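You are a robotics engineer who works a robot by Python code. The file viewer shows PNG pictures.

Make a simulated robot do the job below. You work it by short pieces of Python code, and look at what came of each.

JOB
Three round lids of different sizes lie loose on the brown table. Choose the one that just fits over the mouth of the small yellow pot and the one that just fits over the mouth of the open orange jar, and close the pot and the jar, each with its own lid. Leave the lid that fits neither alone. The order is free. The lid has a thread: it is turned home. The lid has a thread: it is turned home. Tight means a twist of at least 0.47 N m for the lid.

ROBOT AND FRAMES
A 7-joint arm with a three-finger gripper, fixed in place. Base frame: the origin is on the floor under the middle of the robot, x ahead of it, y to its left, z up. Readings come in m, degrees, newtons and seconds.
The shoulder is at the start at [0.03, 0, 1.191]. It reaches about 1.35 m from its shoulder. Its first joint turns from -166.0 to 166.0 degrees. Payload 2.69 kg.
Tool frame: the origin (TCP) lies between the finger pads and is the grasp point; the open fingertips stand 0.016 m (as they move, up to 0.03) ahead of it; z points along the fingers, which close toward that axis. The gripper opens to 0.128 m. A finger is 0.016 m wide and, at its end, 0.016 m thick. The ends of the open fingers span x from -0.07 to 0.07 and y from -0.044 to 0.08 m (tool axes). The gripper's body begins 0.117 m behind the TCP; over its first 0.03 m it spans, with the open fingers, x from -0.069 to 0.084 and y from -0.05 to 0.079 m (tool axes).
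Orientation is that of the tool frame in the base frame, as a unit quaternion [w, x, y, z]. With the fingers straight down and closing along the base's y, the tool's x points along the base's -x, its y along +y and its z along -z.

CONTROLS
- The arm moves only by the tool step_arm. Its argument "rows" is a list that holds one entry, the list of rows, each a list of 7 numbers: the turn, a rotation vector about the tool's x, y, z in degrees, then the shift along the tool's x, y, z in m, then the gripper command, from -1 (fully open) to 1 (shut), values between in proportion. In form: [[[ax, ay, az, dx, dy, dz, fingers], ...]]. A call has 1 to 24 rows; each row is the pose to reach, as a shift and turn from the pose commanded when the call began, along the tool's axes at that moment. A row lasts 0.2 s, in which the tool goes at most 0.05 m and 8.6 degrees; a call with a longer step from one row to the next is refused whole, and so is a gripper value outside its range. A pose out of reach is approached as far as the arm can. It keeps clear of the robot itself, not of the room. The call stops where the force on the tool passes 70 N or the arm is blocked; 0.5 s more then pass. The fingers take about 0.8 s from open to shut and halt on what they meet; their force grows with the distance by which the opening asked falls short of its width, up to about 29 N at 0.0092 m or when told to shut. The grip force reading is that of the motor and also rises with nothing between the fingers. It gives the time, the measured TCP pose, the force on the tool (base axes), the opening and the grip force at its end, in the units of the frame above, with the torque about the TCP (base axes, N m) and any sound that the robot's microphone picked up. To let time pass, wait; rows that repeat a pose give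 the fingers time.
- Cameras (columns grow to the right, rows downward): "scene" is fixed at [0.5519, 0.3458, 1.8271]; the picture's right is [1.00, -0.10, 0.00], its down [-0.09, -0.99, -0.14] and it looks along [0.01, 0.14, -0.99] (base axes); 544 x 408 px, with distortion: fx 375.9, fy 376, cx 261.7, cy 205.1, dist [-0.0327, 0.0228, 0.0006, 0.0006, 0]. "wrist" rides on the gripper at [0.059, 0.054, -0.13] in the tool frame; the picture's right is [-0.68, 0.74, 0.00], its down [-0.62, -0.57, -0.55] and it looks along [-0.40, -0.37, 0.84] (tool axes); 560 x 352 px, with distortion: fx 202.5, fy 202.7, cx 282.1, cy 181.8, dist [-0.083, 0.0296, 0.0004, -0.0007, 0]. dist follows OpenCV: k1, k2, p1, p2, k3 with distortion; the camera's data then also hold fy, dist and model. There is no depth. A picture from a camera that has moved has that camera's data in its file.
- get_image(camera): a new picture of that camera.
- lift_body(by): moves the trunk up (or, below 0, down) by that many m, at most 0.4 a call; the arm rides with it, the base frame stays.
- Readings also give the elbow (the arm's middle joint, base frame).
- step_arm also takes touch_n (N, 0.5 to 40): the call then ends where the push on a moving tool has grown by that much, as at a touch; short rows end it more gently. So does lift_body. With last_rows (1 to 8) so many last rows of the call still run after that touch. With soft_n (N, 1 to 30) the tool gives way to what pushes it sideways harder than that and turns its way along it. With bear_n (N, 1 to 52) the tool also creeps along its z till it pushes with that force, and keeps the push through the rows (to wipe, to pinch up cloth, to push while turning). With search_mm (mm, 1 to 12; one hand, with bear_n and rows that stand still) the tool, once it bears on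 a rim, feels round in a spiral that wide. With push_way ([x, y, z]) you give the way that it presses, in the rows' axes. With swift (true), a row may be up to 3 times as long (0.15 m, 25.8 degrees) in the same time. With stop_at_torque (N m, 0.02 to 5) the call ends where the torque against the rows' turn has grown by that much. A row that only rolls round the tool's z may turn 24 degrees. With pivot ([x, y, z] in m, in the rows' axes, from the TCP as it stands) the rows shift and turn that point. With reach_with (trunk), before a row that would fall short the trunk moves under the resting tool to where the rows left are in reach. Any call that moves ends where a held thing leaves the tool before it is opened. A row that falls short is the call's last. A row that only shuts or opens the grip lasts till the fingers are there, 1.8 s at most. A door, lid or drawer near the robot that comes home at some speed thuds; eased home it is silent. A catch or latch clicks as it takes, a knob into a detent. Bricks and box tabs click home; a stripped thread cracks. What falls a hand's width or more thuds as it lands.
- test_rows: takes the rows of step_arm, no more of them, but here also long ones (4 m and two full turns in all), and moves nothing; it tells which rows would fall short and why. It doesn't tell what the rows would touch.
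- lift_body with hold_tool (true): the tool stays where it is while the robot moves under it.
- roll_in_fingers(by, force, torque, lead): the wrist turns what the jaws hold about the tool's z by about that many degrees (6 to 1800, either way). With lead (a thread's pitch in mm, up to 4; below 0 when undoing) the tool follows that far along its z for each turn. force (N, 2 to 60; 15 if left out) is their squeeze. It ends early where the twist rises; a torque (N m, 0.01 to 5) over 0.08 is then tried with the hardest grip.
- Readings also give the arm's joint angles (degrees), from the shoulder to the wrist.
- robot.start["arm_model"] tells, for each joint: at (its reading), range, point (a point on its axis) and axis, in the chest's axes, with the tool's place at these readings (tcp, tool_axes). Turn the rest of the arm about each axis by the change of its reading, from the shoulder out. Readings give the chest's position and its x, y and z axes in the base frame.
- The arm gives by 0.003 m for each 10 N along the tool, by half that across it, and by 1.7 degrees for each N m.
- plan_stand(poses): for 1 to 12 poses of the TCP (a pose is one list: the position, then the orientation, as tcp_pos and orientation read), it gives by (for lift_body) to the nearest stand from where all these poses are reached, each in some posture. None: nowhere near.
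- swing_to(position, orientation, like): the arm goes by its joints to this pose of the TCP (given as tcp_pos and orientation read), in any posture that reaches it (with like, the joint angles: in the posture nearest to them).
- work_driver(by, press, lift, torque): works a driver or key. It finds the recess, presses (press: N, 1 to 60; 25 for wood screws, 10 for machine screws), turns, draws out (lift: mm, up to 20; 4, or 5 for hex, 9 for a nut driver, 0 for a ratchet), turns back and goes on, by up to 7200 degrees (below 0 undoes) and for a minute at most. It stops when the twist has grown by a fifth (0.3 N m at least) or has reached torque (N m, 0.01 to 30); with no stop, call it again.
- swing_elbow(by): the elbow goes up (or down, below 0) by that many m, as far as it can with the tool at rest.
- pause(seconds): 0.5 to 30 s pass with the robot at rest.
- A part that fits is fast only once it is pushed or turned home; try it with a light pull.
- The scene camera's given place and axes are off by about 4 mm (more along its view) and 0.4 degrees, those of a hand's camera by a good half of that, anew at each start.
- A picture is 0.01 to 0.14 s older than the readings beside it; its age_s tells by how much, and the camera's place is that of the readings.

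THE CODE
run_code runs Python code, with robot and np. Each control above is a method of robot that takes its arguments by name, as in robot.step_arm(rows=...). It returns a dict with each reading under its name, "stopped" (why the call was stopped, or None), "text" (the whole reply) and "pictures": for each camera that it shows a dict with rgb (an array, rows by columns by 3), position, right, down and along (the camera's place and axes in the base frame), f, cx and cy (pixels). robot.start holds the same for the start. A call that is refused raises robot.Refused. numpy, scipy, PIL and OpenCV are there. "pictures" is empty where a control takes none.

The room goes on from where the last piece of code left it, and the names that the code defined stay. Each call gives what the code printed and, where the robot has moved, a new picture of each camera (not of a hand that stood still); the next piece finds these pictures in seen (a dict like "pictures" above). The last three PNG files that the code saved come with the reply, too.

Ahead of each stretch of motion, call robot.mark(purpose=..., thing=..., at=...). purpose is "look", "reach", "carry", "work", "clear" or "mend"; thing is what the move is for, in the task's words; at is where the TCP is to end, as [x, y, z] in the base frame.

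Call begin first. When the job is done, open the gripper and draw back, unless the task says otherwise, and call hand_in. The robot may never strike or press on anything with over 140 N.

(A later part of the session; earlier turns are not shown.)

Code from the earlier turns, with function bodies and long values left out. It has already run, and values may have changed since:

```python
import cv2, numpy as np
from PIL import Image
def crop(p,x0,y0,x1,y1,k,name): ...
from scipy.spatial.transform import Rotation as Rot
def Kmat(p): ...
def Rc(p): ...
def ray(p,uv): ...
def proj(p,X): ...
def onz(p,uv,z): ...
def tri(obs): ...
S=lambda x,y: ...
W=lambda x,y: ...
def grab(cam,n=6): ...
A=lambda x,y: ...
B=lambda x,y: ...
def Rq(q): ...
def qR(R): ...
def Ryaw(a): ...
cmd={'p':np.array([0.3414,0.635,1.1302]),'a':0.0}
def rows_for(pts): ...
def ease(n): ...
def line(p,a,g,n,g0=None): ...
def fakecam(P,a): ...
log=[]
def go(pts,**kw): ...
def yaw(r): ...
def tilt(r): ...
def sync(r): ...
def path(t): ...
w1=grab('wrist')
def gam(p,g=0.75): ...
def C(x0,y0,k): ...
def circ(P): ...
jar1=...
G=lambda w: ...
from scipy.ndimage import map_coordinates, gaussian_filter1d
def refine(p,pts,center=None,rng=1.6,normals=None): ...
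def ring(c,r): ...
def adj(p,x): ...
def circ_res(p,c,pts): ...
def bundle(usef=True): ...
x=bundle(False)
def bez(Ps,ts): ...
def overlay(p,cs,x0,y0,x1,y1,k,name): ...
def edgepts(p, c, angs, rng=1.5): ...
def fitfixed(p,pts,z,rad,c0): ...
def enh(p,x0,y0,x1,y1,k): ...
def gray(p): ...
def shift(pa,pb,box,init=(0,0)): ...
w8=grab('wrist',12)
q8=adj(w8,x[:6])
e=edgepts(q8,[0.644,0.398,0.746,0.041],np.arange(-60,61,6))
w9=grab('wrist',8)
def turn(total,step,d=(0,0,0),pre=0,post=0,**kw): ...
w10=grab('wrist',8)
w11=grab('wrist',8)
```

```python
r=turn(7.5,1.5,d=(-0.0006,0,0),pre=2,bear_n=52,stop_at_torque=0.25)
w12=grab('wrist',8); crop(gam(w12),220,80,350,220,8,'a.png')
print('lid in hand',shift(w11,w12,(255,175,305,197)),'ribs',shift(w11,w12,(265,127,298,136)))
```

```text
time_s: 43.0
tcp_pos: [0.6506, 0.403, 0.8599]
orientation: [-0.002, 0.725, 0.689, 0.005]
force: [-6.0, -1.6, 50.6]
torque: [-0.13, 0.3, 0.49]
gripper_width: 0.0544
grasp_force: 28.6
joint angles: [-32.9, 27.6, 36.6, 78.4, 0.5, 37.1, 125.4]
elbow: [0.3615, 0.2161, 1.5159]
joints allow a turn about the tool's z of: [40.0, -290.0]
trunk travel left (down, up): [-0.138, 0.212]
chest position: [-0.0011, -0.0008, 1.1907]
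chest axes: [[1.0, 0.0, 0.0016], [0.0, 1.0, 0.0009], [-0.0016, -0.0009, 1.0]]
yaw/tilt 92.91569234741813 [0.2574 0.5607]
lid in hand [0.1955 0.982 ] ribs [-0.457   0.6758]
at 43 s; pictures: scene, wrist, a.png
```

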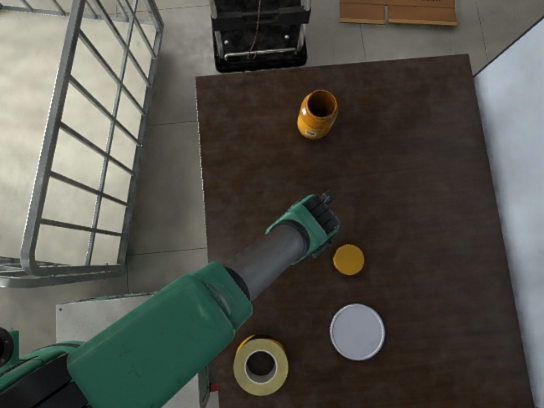

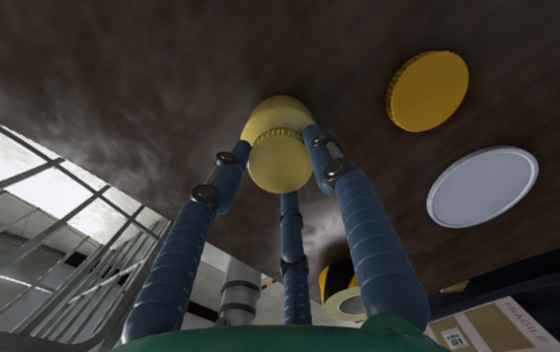

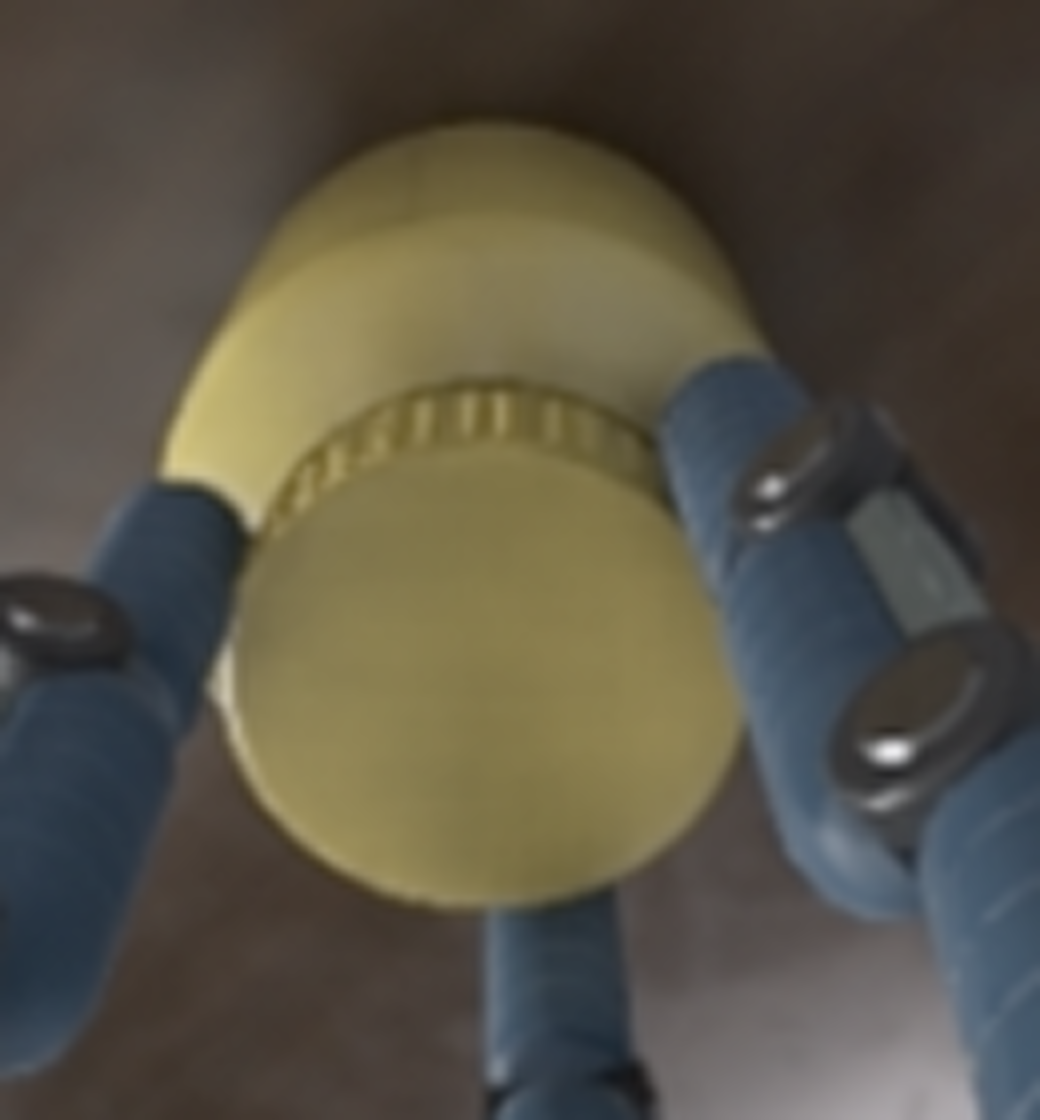

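```python
r=turn(3,1,d=(-0.0003,0,0),pre=2,bear_n=40,stop_at_torque=0.35)
w13=grab('wrist',8); crop(gam(w13),220,80,350,220,8,'a.png')
print('lid in hand',shift(w12,w13,(255,175,305,197)),'ribs',shift(w12,w13,(265,127,298,136)))
```

```text
time_s: 44.4
tcp_pos: [0.6524, 0.4046, 0.8601]
orientation: [0.0, 0.744, 0.669, 0.004]
force: [-2.2, -0.4, 39.1]
torque: [0.07, -0.01, 0.52]
gripper_width: 0.0544
grasp_force: 27.5
joint angles: [-32.9, 27.6, 36.6, 78.4, 0.2, 37.1, 128.8]
elbow: [0.3615, 0.2161, 1.5159]
joints allow a turn about the tool's z of: [40.0, -300.0]
trunk travel left (down, up): [-0.138, 0.212]
chest position: [-0.0006, -0.0004, 1.1907]
chest axes: [[1.0, 0.0, 0.0011], [0.0, 1.0, 0.0006], [-0.0011, -0.0006, 1.0]]
yaw/tilt 96.07574155881572 [0.3406 0.3063]
lid in hand [-0.0459  0.1825] ribs [0.0208 0.0941]
at 44 s; pictures: scene, wrist, a.png
```

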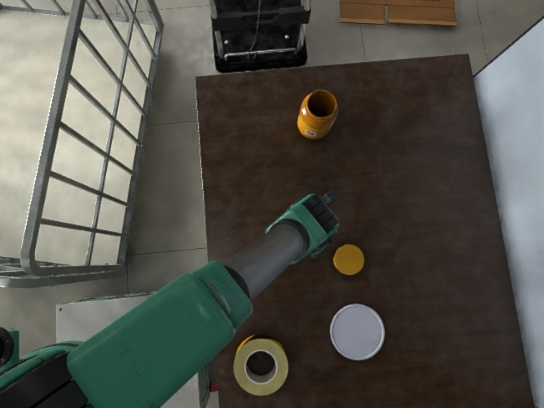

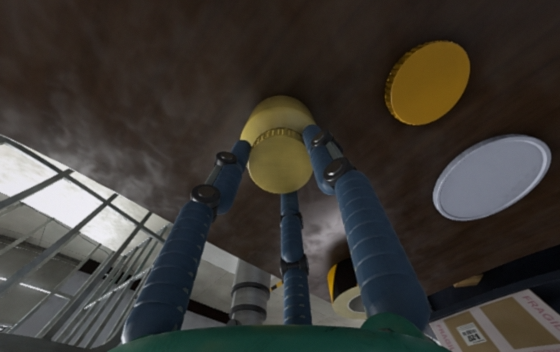

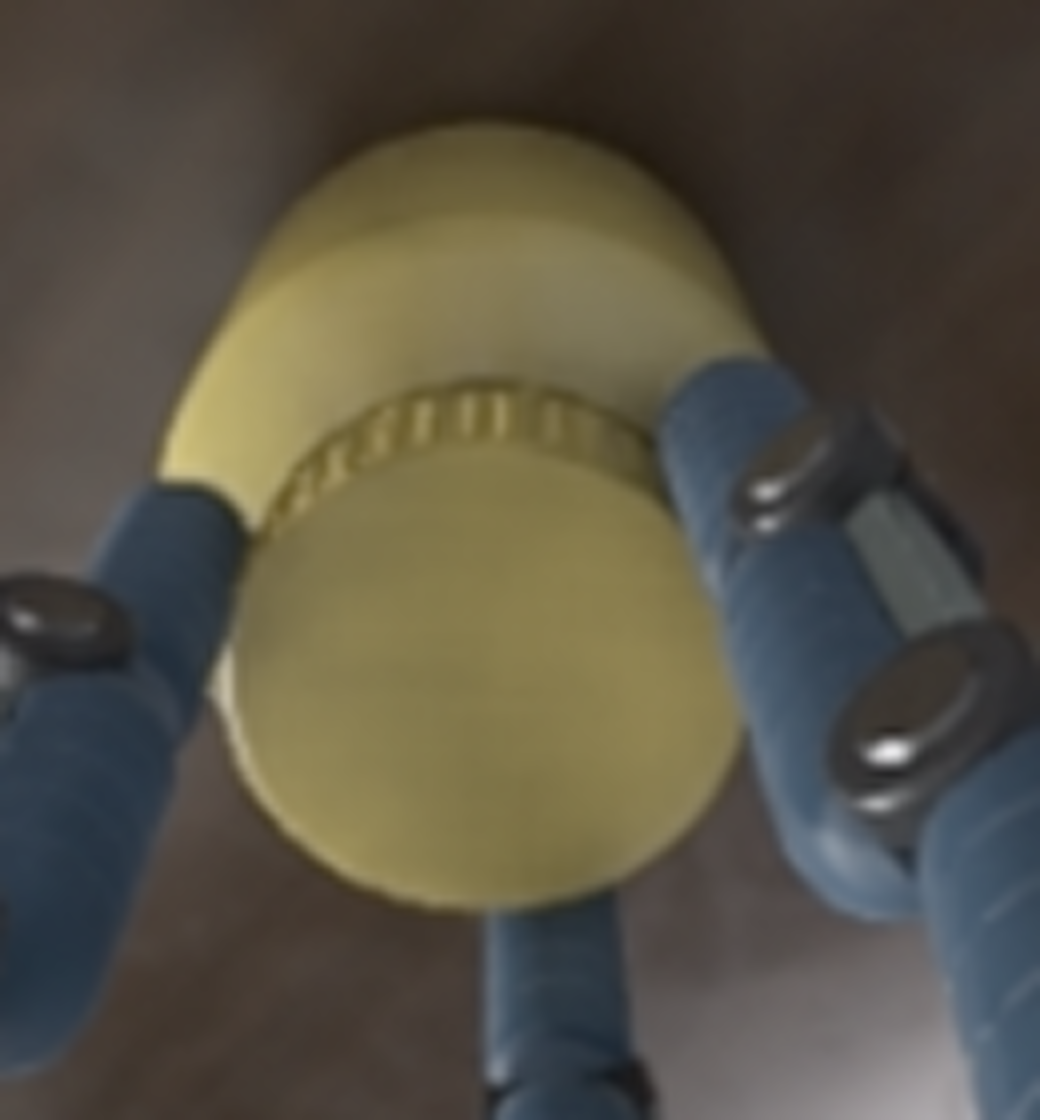

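```python
for nm,w in (('w10',w10),('w11',w11),('w12',w12),('w13',w13)):
    q=adj(w,x[:6]); c=[0.7987,0.3192]
    for it in range(3):
        e=edgepts(q,list(c)+[0.758,0.0415],np.arange(0,360,12),rng=2.5 if it==0 else 1.2); c,d,sd=circ(onz(q,e,0.758))
    print(nm,c,d,sd)
crop(gam(w10),365,98,460,183,10,'a.png')
```

```text
w10 [0.8001 0.3164] 0.08475422784561285 0.0004597035552555326
w11 [0.7995 0.3168] 0.08451996015614717 0.0003205814184657357
w12 [0.7985 0.3178] 0.08442952887434045 0.0003568494742955706
w13 [0.7985 0.3172] 0.08434139873373188 0.0003456613046091944
at 44 s; pictures: a.png
```

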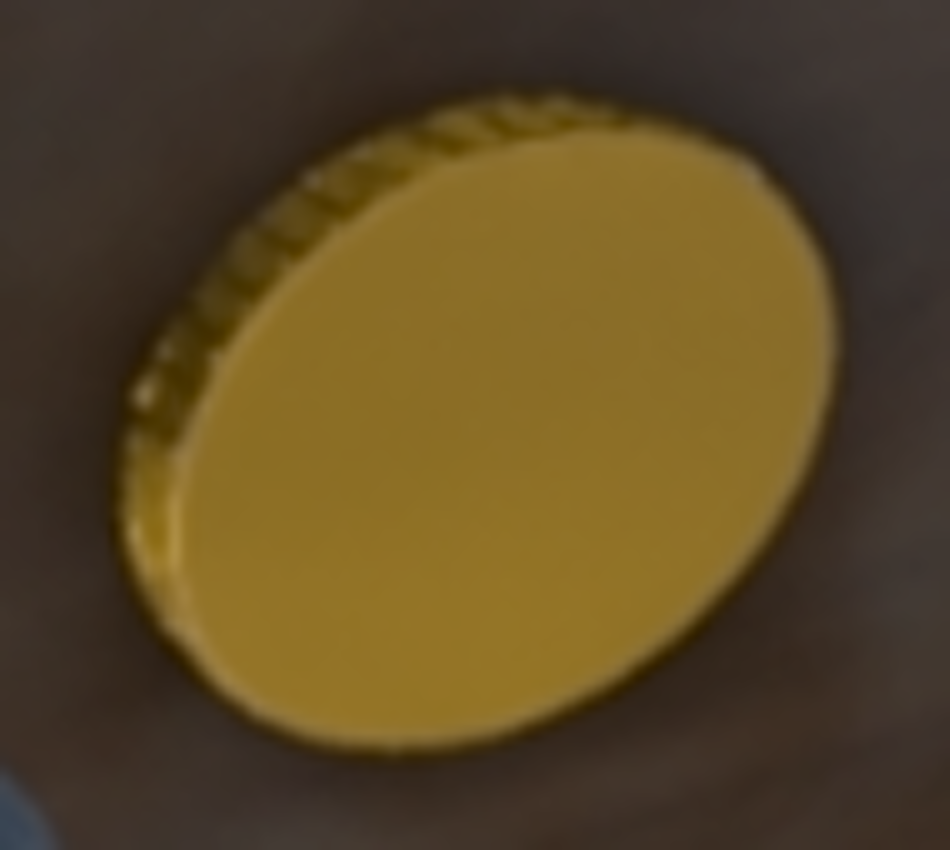

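```python
cmd['p']=np.array([0.6483,0.3995,0.8484]); cmd['a']=96.95
robot.mark(purpose='clear',thing='small yellow lid on the pot',at=[0.652,0.404,0.895])
e=np.array([0.6518,0.4035,0.860])
pts=line(e,96.1,1,3)+[(e,96.1,1),(e,96.1,G(0.08))]+[(e+[0,0,h],96.1,G(0.102)) for h in (0.012,0.035)]
r=go(pts)
w14=grab('wrist',8); crop(gam(w14),220,80,350,220,8,'a.png')
```

```text
time_s: 46.6
tcp_pos: [0.6525, 0.4052, 0.8846]
orientation: [-0.002, 0.743, 0.669, -0.002]
force: [0.0, 0.5, 0.2]
torque: [-0.02, 0.0, 0.01]
gripper_width: 0.1016
grasp_force: 0.1
joint angles: [-33.0, 26.0, 35.6, 79.0, 0.3, 39.6, 128.8]
elbow: [0.3534, 0.2088, 1.5314]
joints allow a turn about the tool's z of: [40.0, -300.0]
trunk travel left (down, up): [-0.138, 0.212]
chest position: [0.0002, 0.0014, 1.1906]
chest axes: [[1.0, 0.0, -0.0006], [0.0, 1.0, -0.0003], [0.0006, 0.0003, 1.0]]
yaw/tilt 95.99996952266679 [-0.3237  0.017 ]
at 47 s; pictures: scene, wrist, a.png
```

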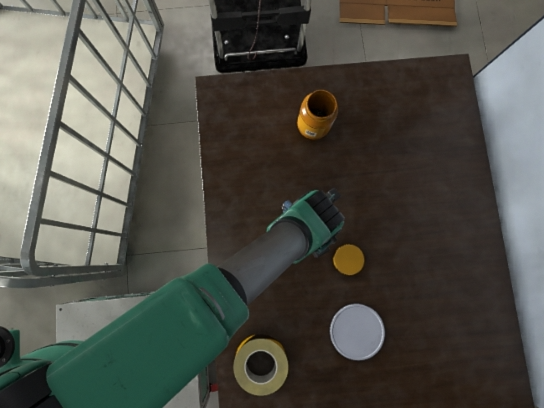

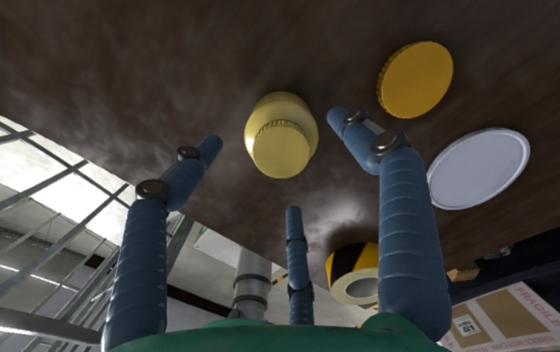

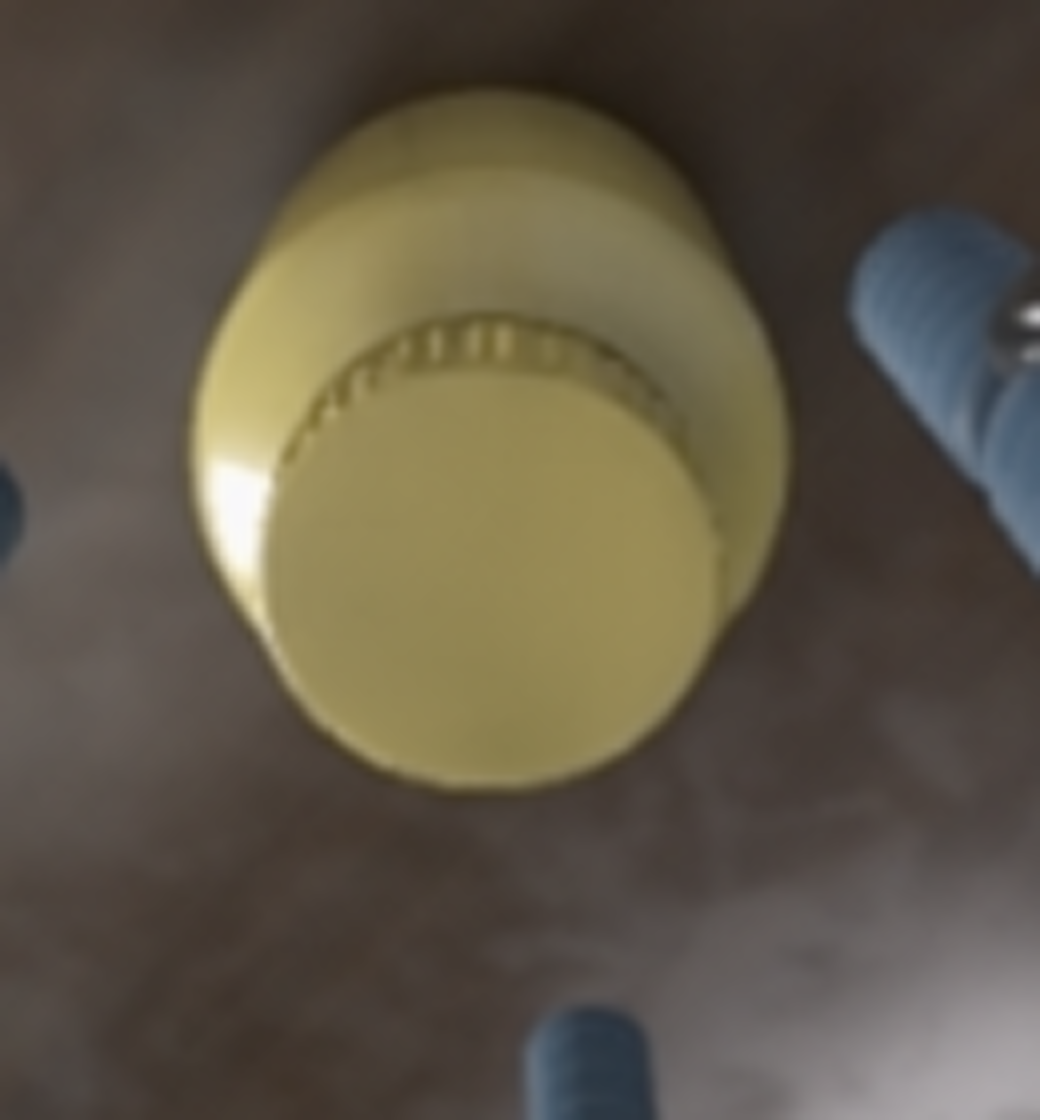

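```python
def tiltR(tx,ty): return Rot.from_rotvec(np.radians([ty,-tx,0]))
cmd['p']=np.array([0.6521,0.4044,0.8846]); cmd['a']=96.05; cmd['t']=(-0.22,0.12)
print(np.degrees((tiltR(*cmd['t'])*Ryaw(cmd['a'])).apply([0,0,1])[:2]))
def rows_for(pts):
    R=tiltR(*cmd.get('t',(0,0)))*Ryaw(cmd['a'])
    return [[float(v) for v in (R.inv()*Ryaw(a)).as_rotvec(degrees=True)]+[float(v) for v in R.inv().apply(np.array(p)-cmd['p'])]+[float(g)] for p,a,g in pts]
a=cmd['p']; e=np.array([0.799,0.318,0.790]); n=19
Q=bez([a,a+[0.05,-0.03,0.04],e+[0,0,0.15],e],ease(n))
print(np.c_[np.linalg.norm(Q[:,:2]-a[:2],axis=1),Q[:,2]].T)
robot.mark(purpose='reach',thing='orange lid',at=[0.799,0.318,0.772])
r=go([(q,96.05-156.05*(i+1)/n,G(0.102)) for i,q in enumerate(Q)]); cmd['t']=(0,0)
w15=grab('wrist',8); r15=r; crop(gam(w15),190,80,380,240,6,'a.png')
q=adj(w15,x[:6]); c=[0.799,0.318]
for it in range(3):
    e15=edgepts(q,list(c)+[0.758,0.0415],np.arange(0,360,12),rng=2.5 if it==0 else 1.2); c,d,sd=circ(onz(q,e15,0.758))
print(c,d,sd)
```

```text
[-0.22  0.12]
[[0.0066 0.015  0.0253 0.0373 0.0508 0.0656 0.0815 0.098  0.1142 0.1292
  0.1419 0.1518 0.1589 0.1638 0.167  0.1689 0.1699 0.1703 0.1704]
 [0.8889 0.8937 0.8987 0.9035 0.9077 0.9106 0.9118 0.9106 0.9062 0.8983
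  0.8873 0.8741 0.8598 0.8455 0.8317 0.8189 0.8076 0.7978 0.79  ]]
time_s: 50.7
tcp_pos: [0.7983, 0.3198, 0.7913]
orientation: [-0.002, -0.501, 0.865, -0.001]
force: [-0.2, -0.8, 0.1]
torque: [-0.01, 0.01, -0.01]
gripper_width: 0.1016
grasp_force: 0.1
joint angles: [-22.5, 42.6, 31.8, 64.5, -0.1, 41.2, -37.6]
elbow: [0.461, 0.1788, 1.4279]
joints allow a turn about the tool's z of: [210.0, -130.0]
trunk travel left (down, up): [-0.138, 0.212]
chest position: [-0.0003, 0.0012, 1.1906]
chest axes: [[1.0, 0.0, -0.0001], [0.0, 1.0, -0.0001], [0.0001, 0.0001, 1.0]]
yaw/tilt -60.15808681729796 [-0.1409 -0.2141]
[0.8008 0.3181] 0.08373700224190103 0.0003174269011498168
at 51 s; pictures: scene, wrist, a.png
```

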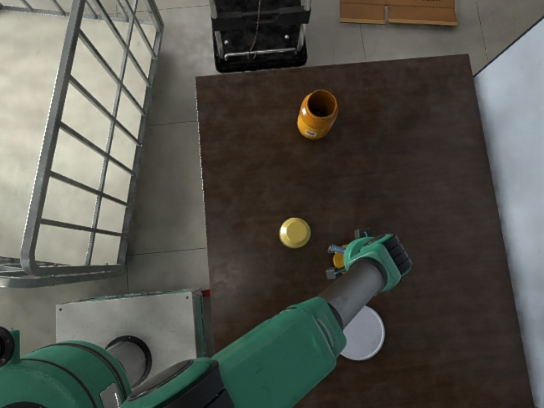

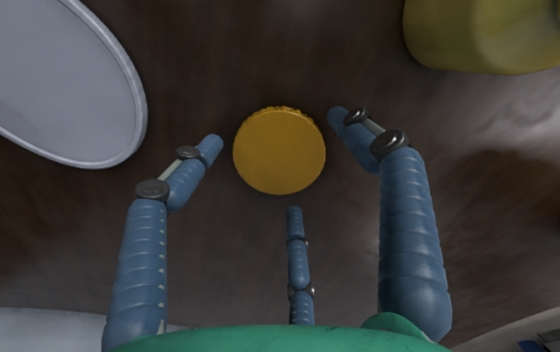

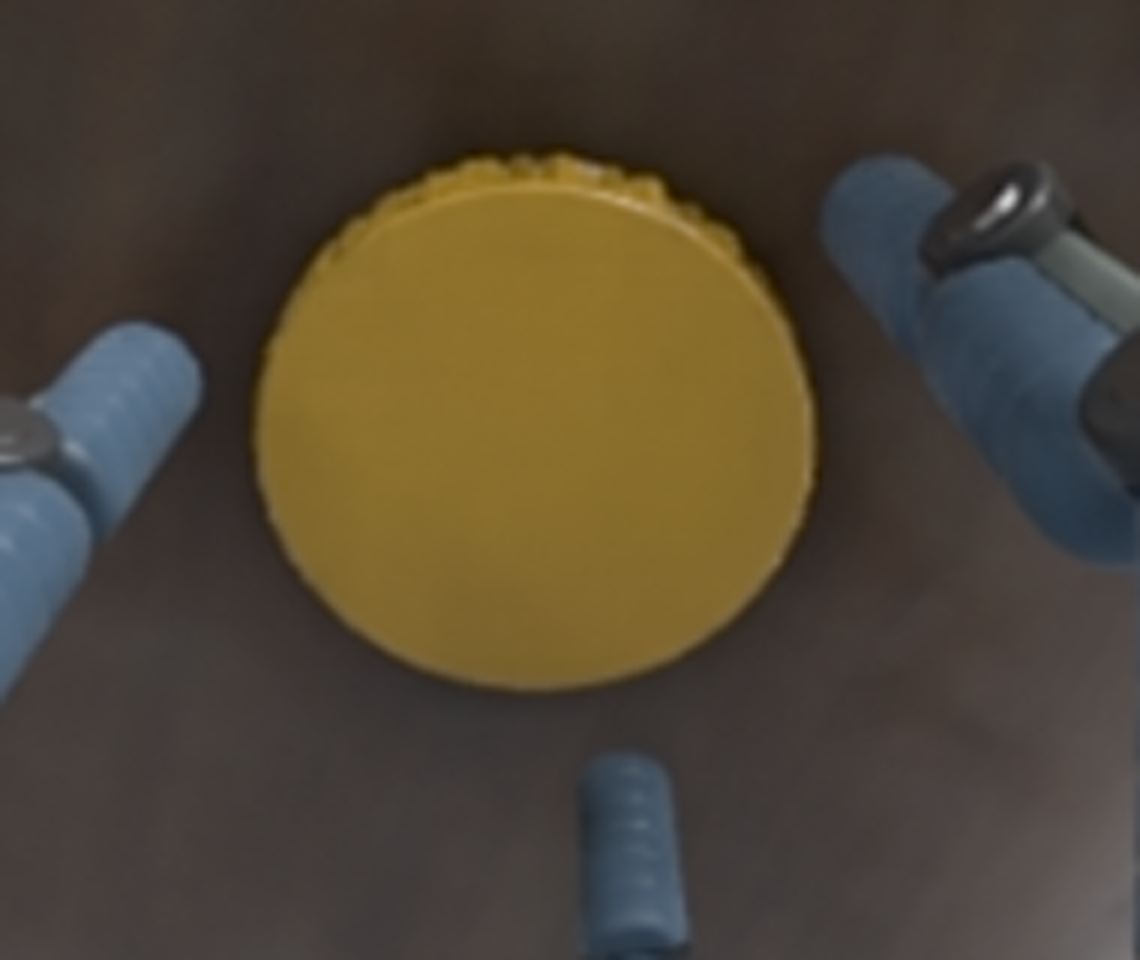

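```python
P=np.array([0.8002,0.3172,0.7718])
r=go(line(P,-60,G(0.102),4)+[(P,-60,G(0.090)),(P,-60,G(0.082)),(P,-60,1)])
w16=grab('wrist',12); r16=r; crop(gam(w16),190,80,380,240,6,'a.png')
```

```text
time_s: 53.1
tcp_pos: [0.8004, 0.3161, 0.7729]
orientation: [-0.002, -0.499, 0.866, -0.001]
force: [0.6, 0.1, 0.7]
mean force: [0.2, 0.31, 0.25]
torque: [-0.02, 0.06, 0.04]
gripper_width: 0.0838
grasp_force: 28.0
joint angles: [-22.4, 44.1, 32.0, 63.6, -0.1, 40.5, -37.5]
elbow: [0.4648, 0.1813, 1.4139]
joints allow a turn about the tool's z of: [210.0, -130.0]
trunk travel left (down, up): [-0.138, 0.212]
chest position: [-0.0003, 0.0011, 1.1906]
chest axes: [[1.0, 0.0, -0.0001], [0.0, 1.0, -0.0001], [0.0001, 0.0001, 1.0]]
yaw/tilt -59.90219909943136 [-0.1414 -0.2138]
at 53 s; pictures: scene, wrist, a.png
```

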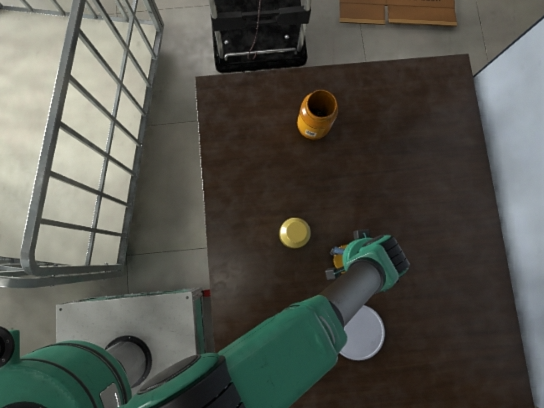

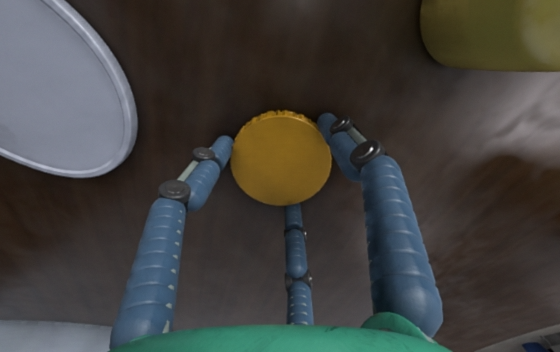

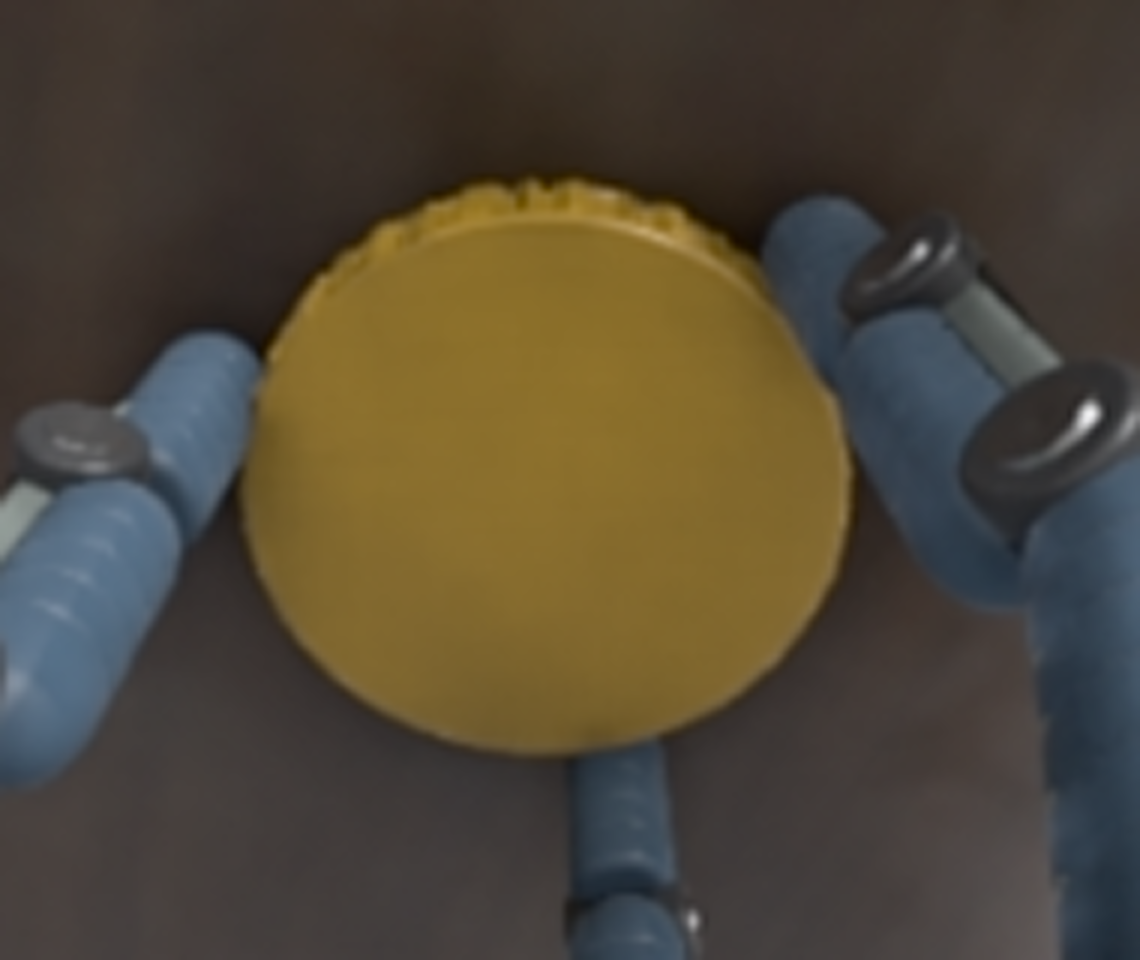

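```python
a=cmd['p']; e=np.array([0.747,0.729,0.960]); n=20
Q=bez([a,a+[0,0,0.14],e+[0.025,-0.17,0.03],e],ease(n))
As=[-60-152*min(1,(i+0.3)/18) for i in range(n)]
ptsJ=[(q,aa,1) for q,aa in zip(Q,As)]
print(robot.test_rows(rows=[rows_for(ptsJ)])['text'])
im=cv2.resize(gam(w16).astype(np.uint8),None,fx=3,fy=3)
for i in range(10,20):
    c=fakecam(Q[i],As[i]); t=np.linspace(0,2*np.pi,72)
    u=proj(c,np.c_[0.747+.038*np.cos(t),0.729+.038*np.sin(t),np.full(72,.89)])*3
    cl=[(255,0,0),(0,255,0),(0,255,255),(255,0,255)][i%4]
    cv2.polylines(im,[u.astype(np.int32)],True,cl,1); cv2.putText(im,str(i),tuple(int(v) for v in u.mean(0)),0,0.7,cl,2)
    print(i,Q[i],As[i])
Image.fromarray(im).save('a.png')
```

```text
every row is in reach
10 [0.7763 0.5128 0.9476] -146.9777777777778
11 [0.7724 0.5427 0.9548] -155.42222222222222
12 [0.7686 0.5722 0.9602] -163.86666666666667
13 [0.7648 0.6009 0.9638] -172.31111111111113
14 [0.7612 0.6282 0.9658] -180.75555555555556
15 [0.7577 0.6536 0.9664] -189.20000000000002
16 [0.7545 0.6769 0.9658] -197.64444444444445
17 [0.7516 0.6974 0.9643] -206.0888888888889
18 [0.7491 0.7149 0.9622] -212
19 [0.747 0.729 0.96 ] -212
at 53 s; pictures: scene, wrist, a.png
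```

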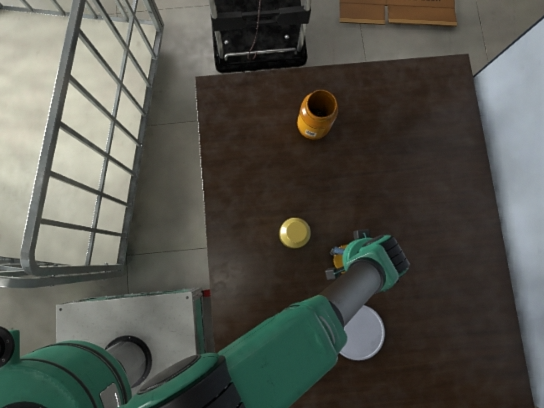

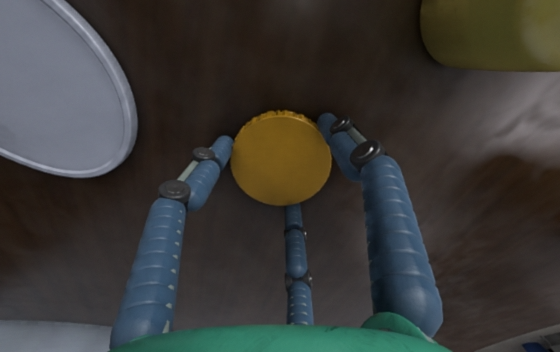

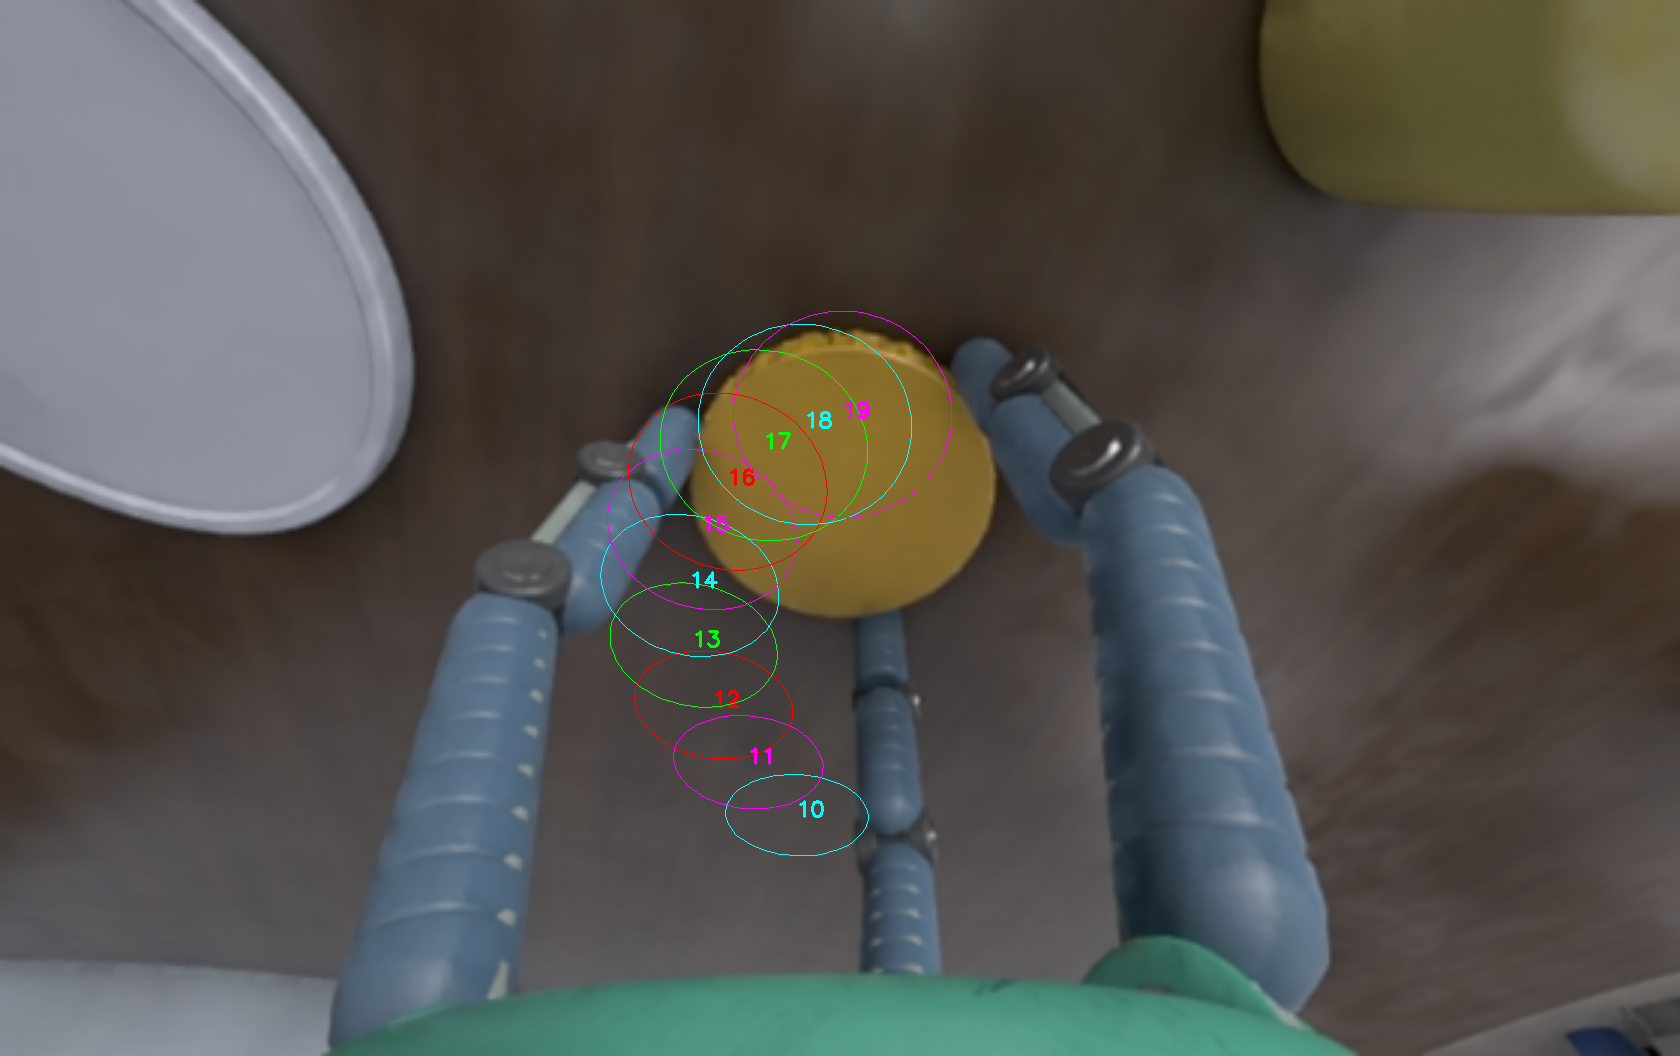

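```python
robot.mark(purpose='carry',thing='orange lid onto the open orange jar',at=[0.747,0.729,0.910])
cmd['t']=(-0.1,-0.15)
r=go(ptsJ[:14]); cmd['t']=(0,0)
w17=grab('wrist',16); r17=r; crop(gam(w17),185,140,295,250,10,'a.png')
```

```text
time_s: 56.4
tcp_pos: [0.7631, 0.6009, 0.966]
orientation: [0.0, 0.998, -0.066, 0.0]
force: [-0.3, 0.4, 0.5]
torque: [-0.02, -0.06, 0.0]
gripper_width: 0.0838
grasp_force: 28.4
joint angles: [-39.3, 47.9, 19.1, 50.5, -0.1, 62.4, -133.1]
elbow: [0.3983, 0.3038, 1.4382]
joints allow a turn about the tool's z of: [300.0, -40.0]
trunk travel left (down, up): [-0.138, 0.212]
chest position: [0.0007, 0.0011, 1.191]
chest axes: [[1.0, 0.0, 0.0], [0.0, 1.0, -0.0001], [0.0, 0.0001, 1.0]]
yaw/tilt -172.43281949780032 [0. 0.]
at 56 s; pictures: scene, wrist, a.png
```

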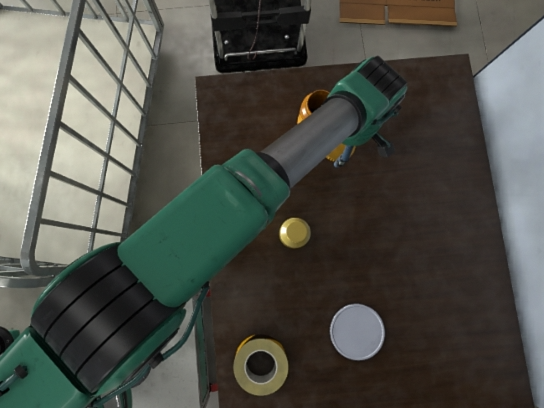

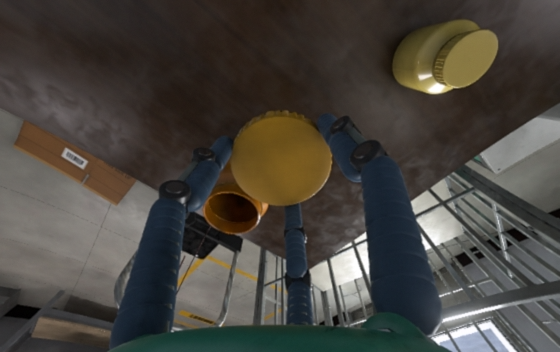

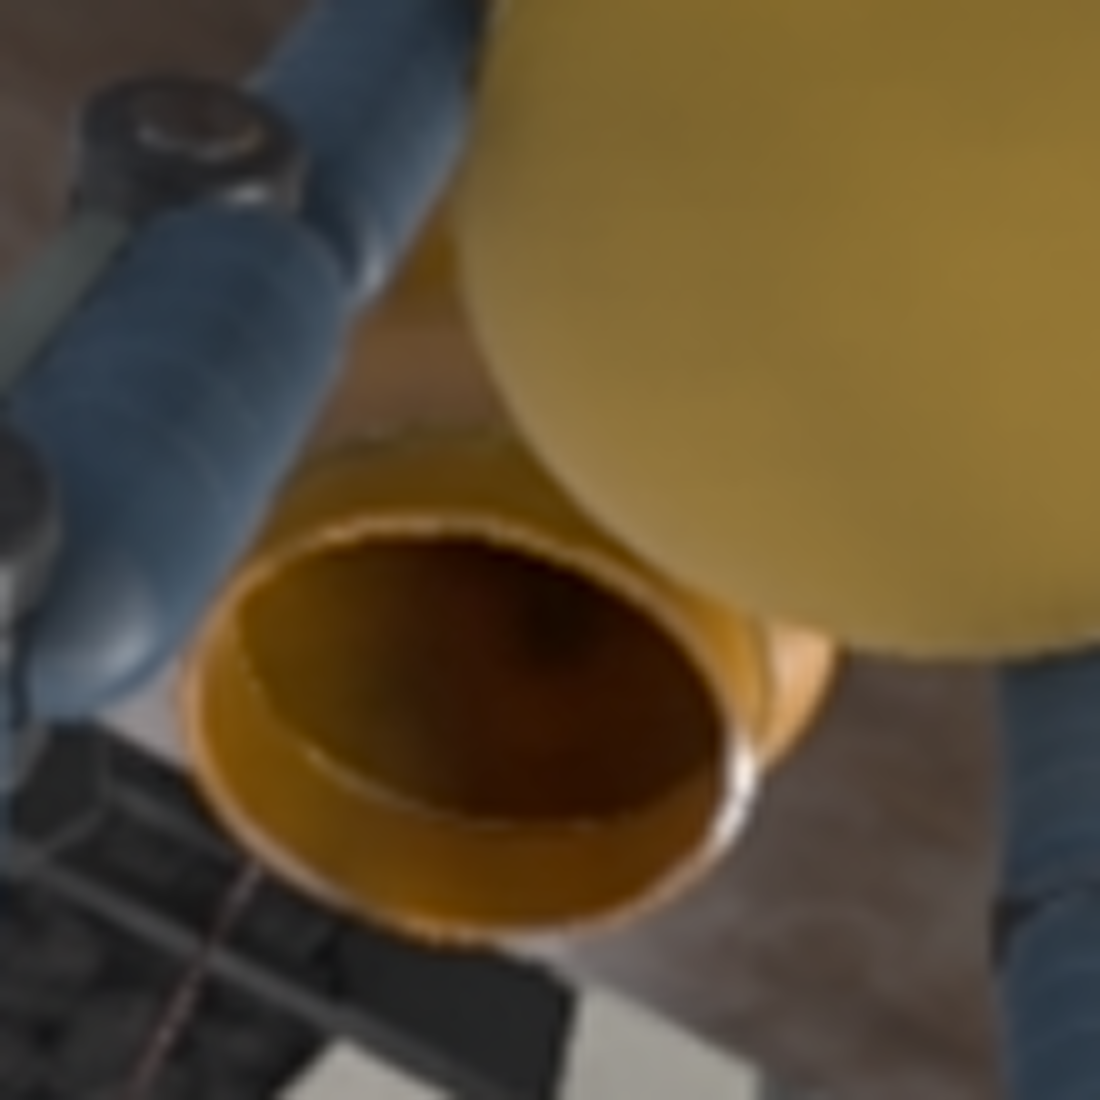

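```python
def ridge(p,c,angs,rng=1.5):
    d=p['position'][:2]-np.array(c[:2]); t=np.arctan2(d[1],d[0])+np.radians(angs)
    f=lambda t:proj(p,np.c_[c[0]+c[3]*np.cos(t),c[1]+c[3]*np.sin(t),np.full(len(t),c[2])])
    Qq=f(t); dd=f(t+.01)-f(t-.01); N=np.c_[dd[:,1],-dd[:,0]]; N/=np.linalg.norm(N,axis=1)[:,None]
    im=np.asarray(p['rgb'])[...,0]; out=[]
    for q,n in zip(Qq,N):
        s_=np.linspace(-rng-3,rng+3,181)
        pr=np.mean([map_coordinates(im,[q[1]+s_*n[1]+o*n[0],q[0]+s_*n[0]-o*n[1]],order=3) for o in (-1,-.5,0,.5,1)],0)
        g=-gaussian_filter1d(pr,12,order=2,truncate=6); g[np.abs(s_)>rng]=-1e9
        out.append(q+n*s_[np.argmax(g)])
    return np.array(out)
q17=adj(w17,x[:6]); q1=adj(w1,x[:6])
j17=C(185,140,10)([(190,700),(228,598),(320,540),(430,523),(560,555),(670,630),(730,730),(738,790),(700,858),(600,920),(460,935),(330,895),(230,805)])
c,d,sd=circ(onz(q17,j17,0.89)); print(c,d,sd)
j17r=ridge(q17,list(c)+[0.89,d/2],np.arange(0,360,10),rng=1)
c1,d1,_=circ(onz(q1,jar1,0.89))
j1r=C(190,180,10)([(158,900),(190,832),(280,782),(400,765),(520,787),(615,843),(678,935),(645,1000),(558,1050),(450,1062),(332,1049),(225,990)])
for z in (0.886,0.888,0.89,0.892,0.894): print(z,circ(onz(q17,j17r,z)),circ(onz(q1,j1r,z)))
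e=edgepts(q17,[0.7631,0.6009,0.951,0.0418],np.r_[np.arange(110,290,8),np.arange(-30,31,10)]); print('lid',circ(onz(q17,e,0.951)))
overlay(q17,[list(c)+[0.89,d/2]],185,140,295,250,10,'a.png')
```

```text
[0.7466 0.7297] 0.07519692793390208 0.0004582901262247417
0.886 (array([0.7447, 0.7328]), np.float64(0.07733041434107717), np.float64(0.0003807796458741963)) (array([0.7457, 0.7356]), np.float64(0.076399225308544), np.float64(0.0006328673422695517))
0.888 (array([0.7454, 0.731 ]), np.float64(0.07659878517042495), np.float64(0.00037717705950645155)) (array([0.7462, 0.7324]), np.float64(0.0755245665128827), np.float64(0.0006256219417415036))
0.89 (array([0.746 , 0.7292]), np.float64(0.0758671559997286), np.float64(0.00037357447313873283)) (array([0.7467, 0.7292]), np.float64(0.07464990771724671), np.float64(0.0006183765412134371))
0.892 (array([0.7467, 0.7274]), np.float64(0.07513552682908135), np.float64(0.0003699718867710107)) (array([0.7471, 0.7259]), np.float64(0.07377524892161288), np.float64(0.0006111311406854383))
0.894 (array([0.7474, 0.7255]), np.float64(0.07440389765841605), np.float64(0.00036636930040325724)) (array([0.7476, 0.7227]), np.float64(0.0729005901259813), np.float64(0.0006038857401574136))
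lid (array([0.7633, 0.6018]), np.float64(0.08331022720656694), np.float64(0.0004185662638492157))
at 56 s; pictures: a.png
```

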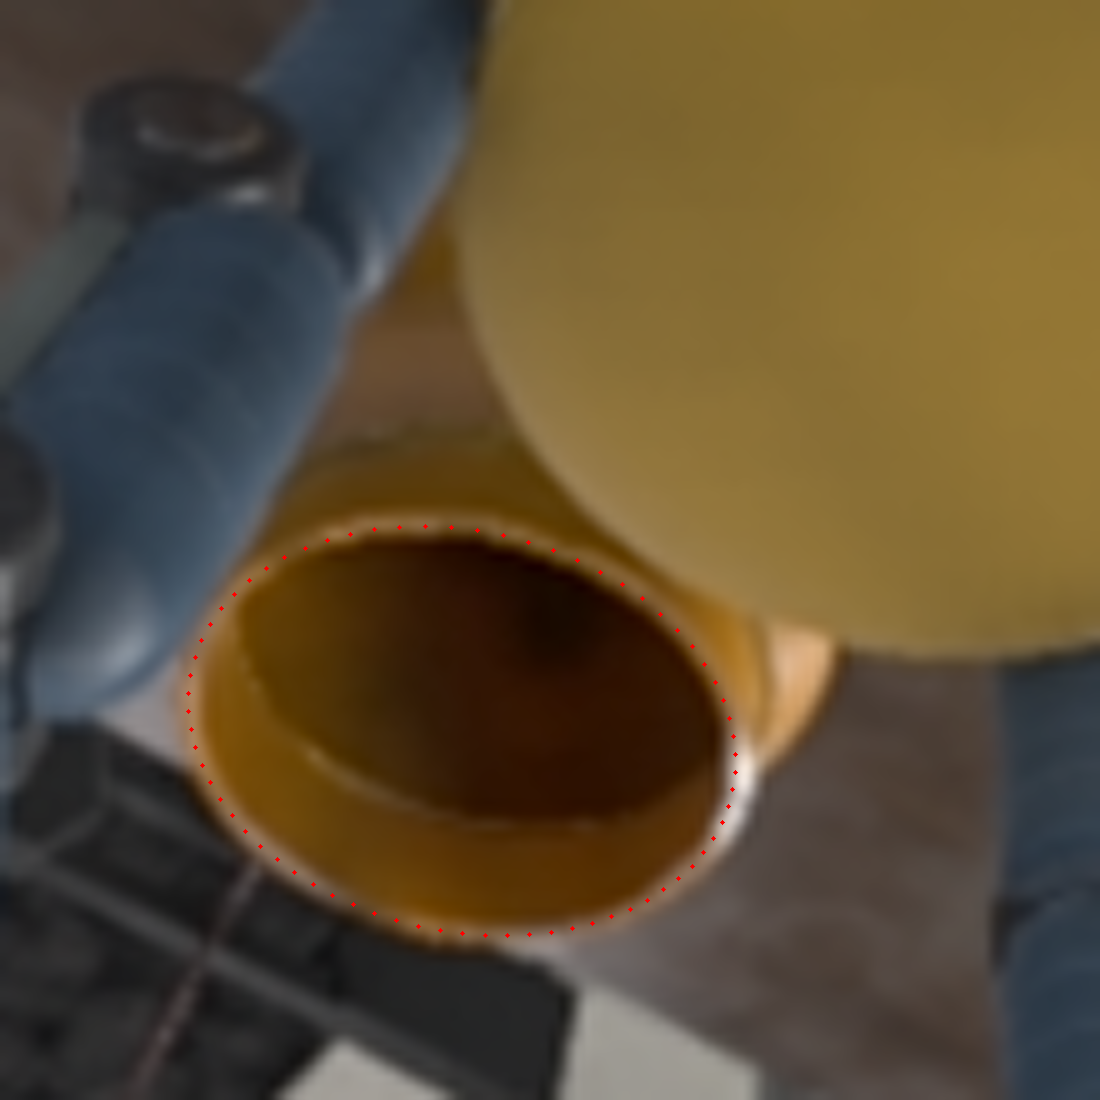

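```python
pts=[(np.array(p)+np.array([0.0002,-0.0005,-0.004])*(i+1)/6,a_,1) for i,(p,a_,g) in enumerate(ptsJ[14:])]
r=go(pts)
w18=grab('wrist',16); r18=r; q18=adj(w18,x[:6])
crop(gam(w18),220,70,345,170,10,'a.png')
overlay(q18,[[0.7463,0.729,0.89,0.0378],[0.7463,0.729,0.746,0.05],r['tcp_pos'][:2]+[r['tcp_pos'][2]-0.015,0.0418]],220,70,345,215,8,'b.png')
```

```text
time_s: 58.1
tcp_pos: [0.7473, 0.728, 0.9591]
orientation: [0.0, 0.961, 0.276, 0.002]
force: [0.0, 1.6, -0.3]
torque: [0.04, 0.02, -0.01]
gripper_width: 0.0838
grasp_force: 27.3
joint angles: [-45.5, 63.0, 10.3, 34.6, 0.0, 71.9, -166.6]
elbow: [0.395, 0.3719, 1.3502]
joints allow a turn about the tool's z of: [330.0, 0.0]
trunk travel left (down, up): [-0.138, 0.212]
chest position: [0.0009, 0.0008, 1.191]
chest axes: [[1.0, 0.0, -0.0001], [0.0, 1.0, 0.0001], [0.0001, -0.0001, 1.0]]
yaw/tilt -212.04834096449753 [0.2203 0.0633]
at 58 s; pictures: scene, wrist, a.png, b.png
```

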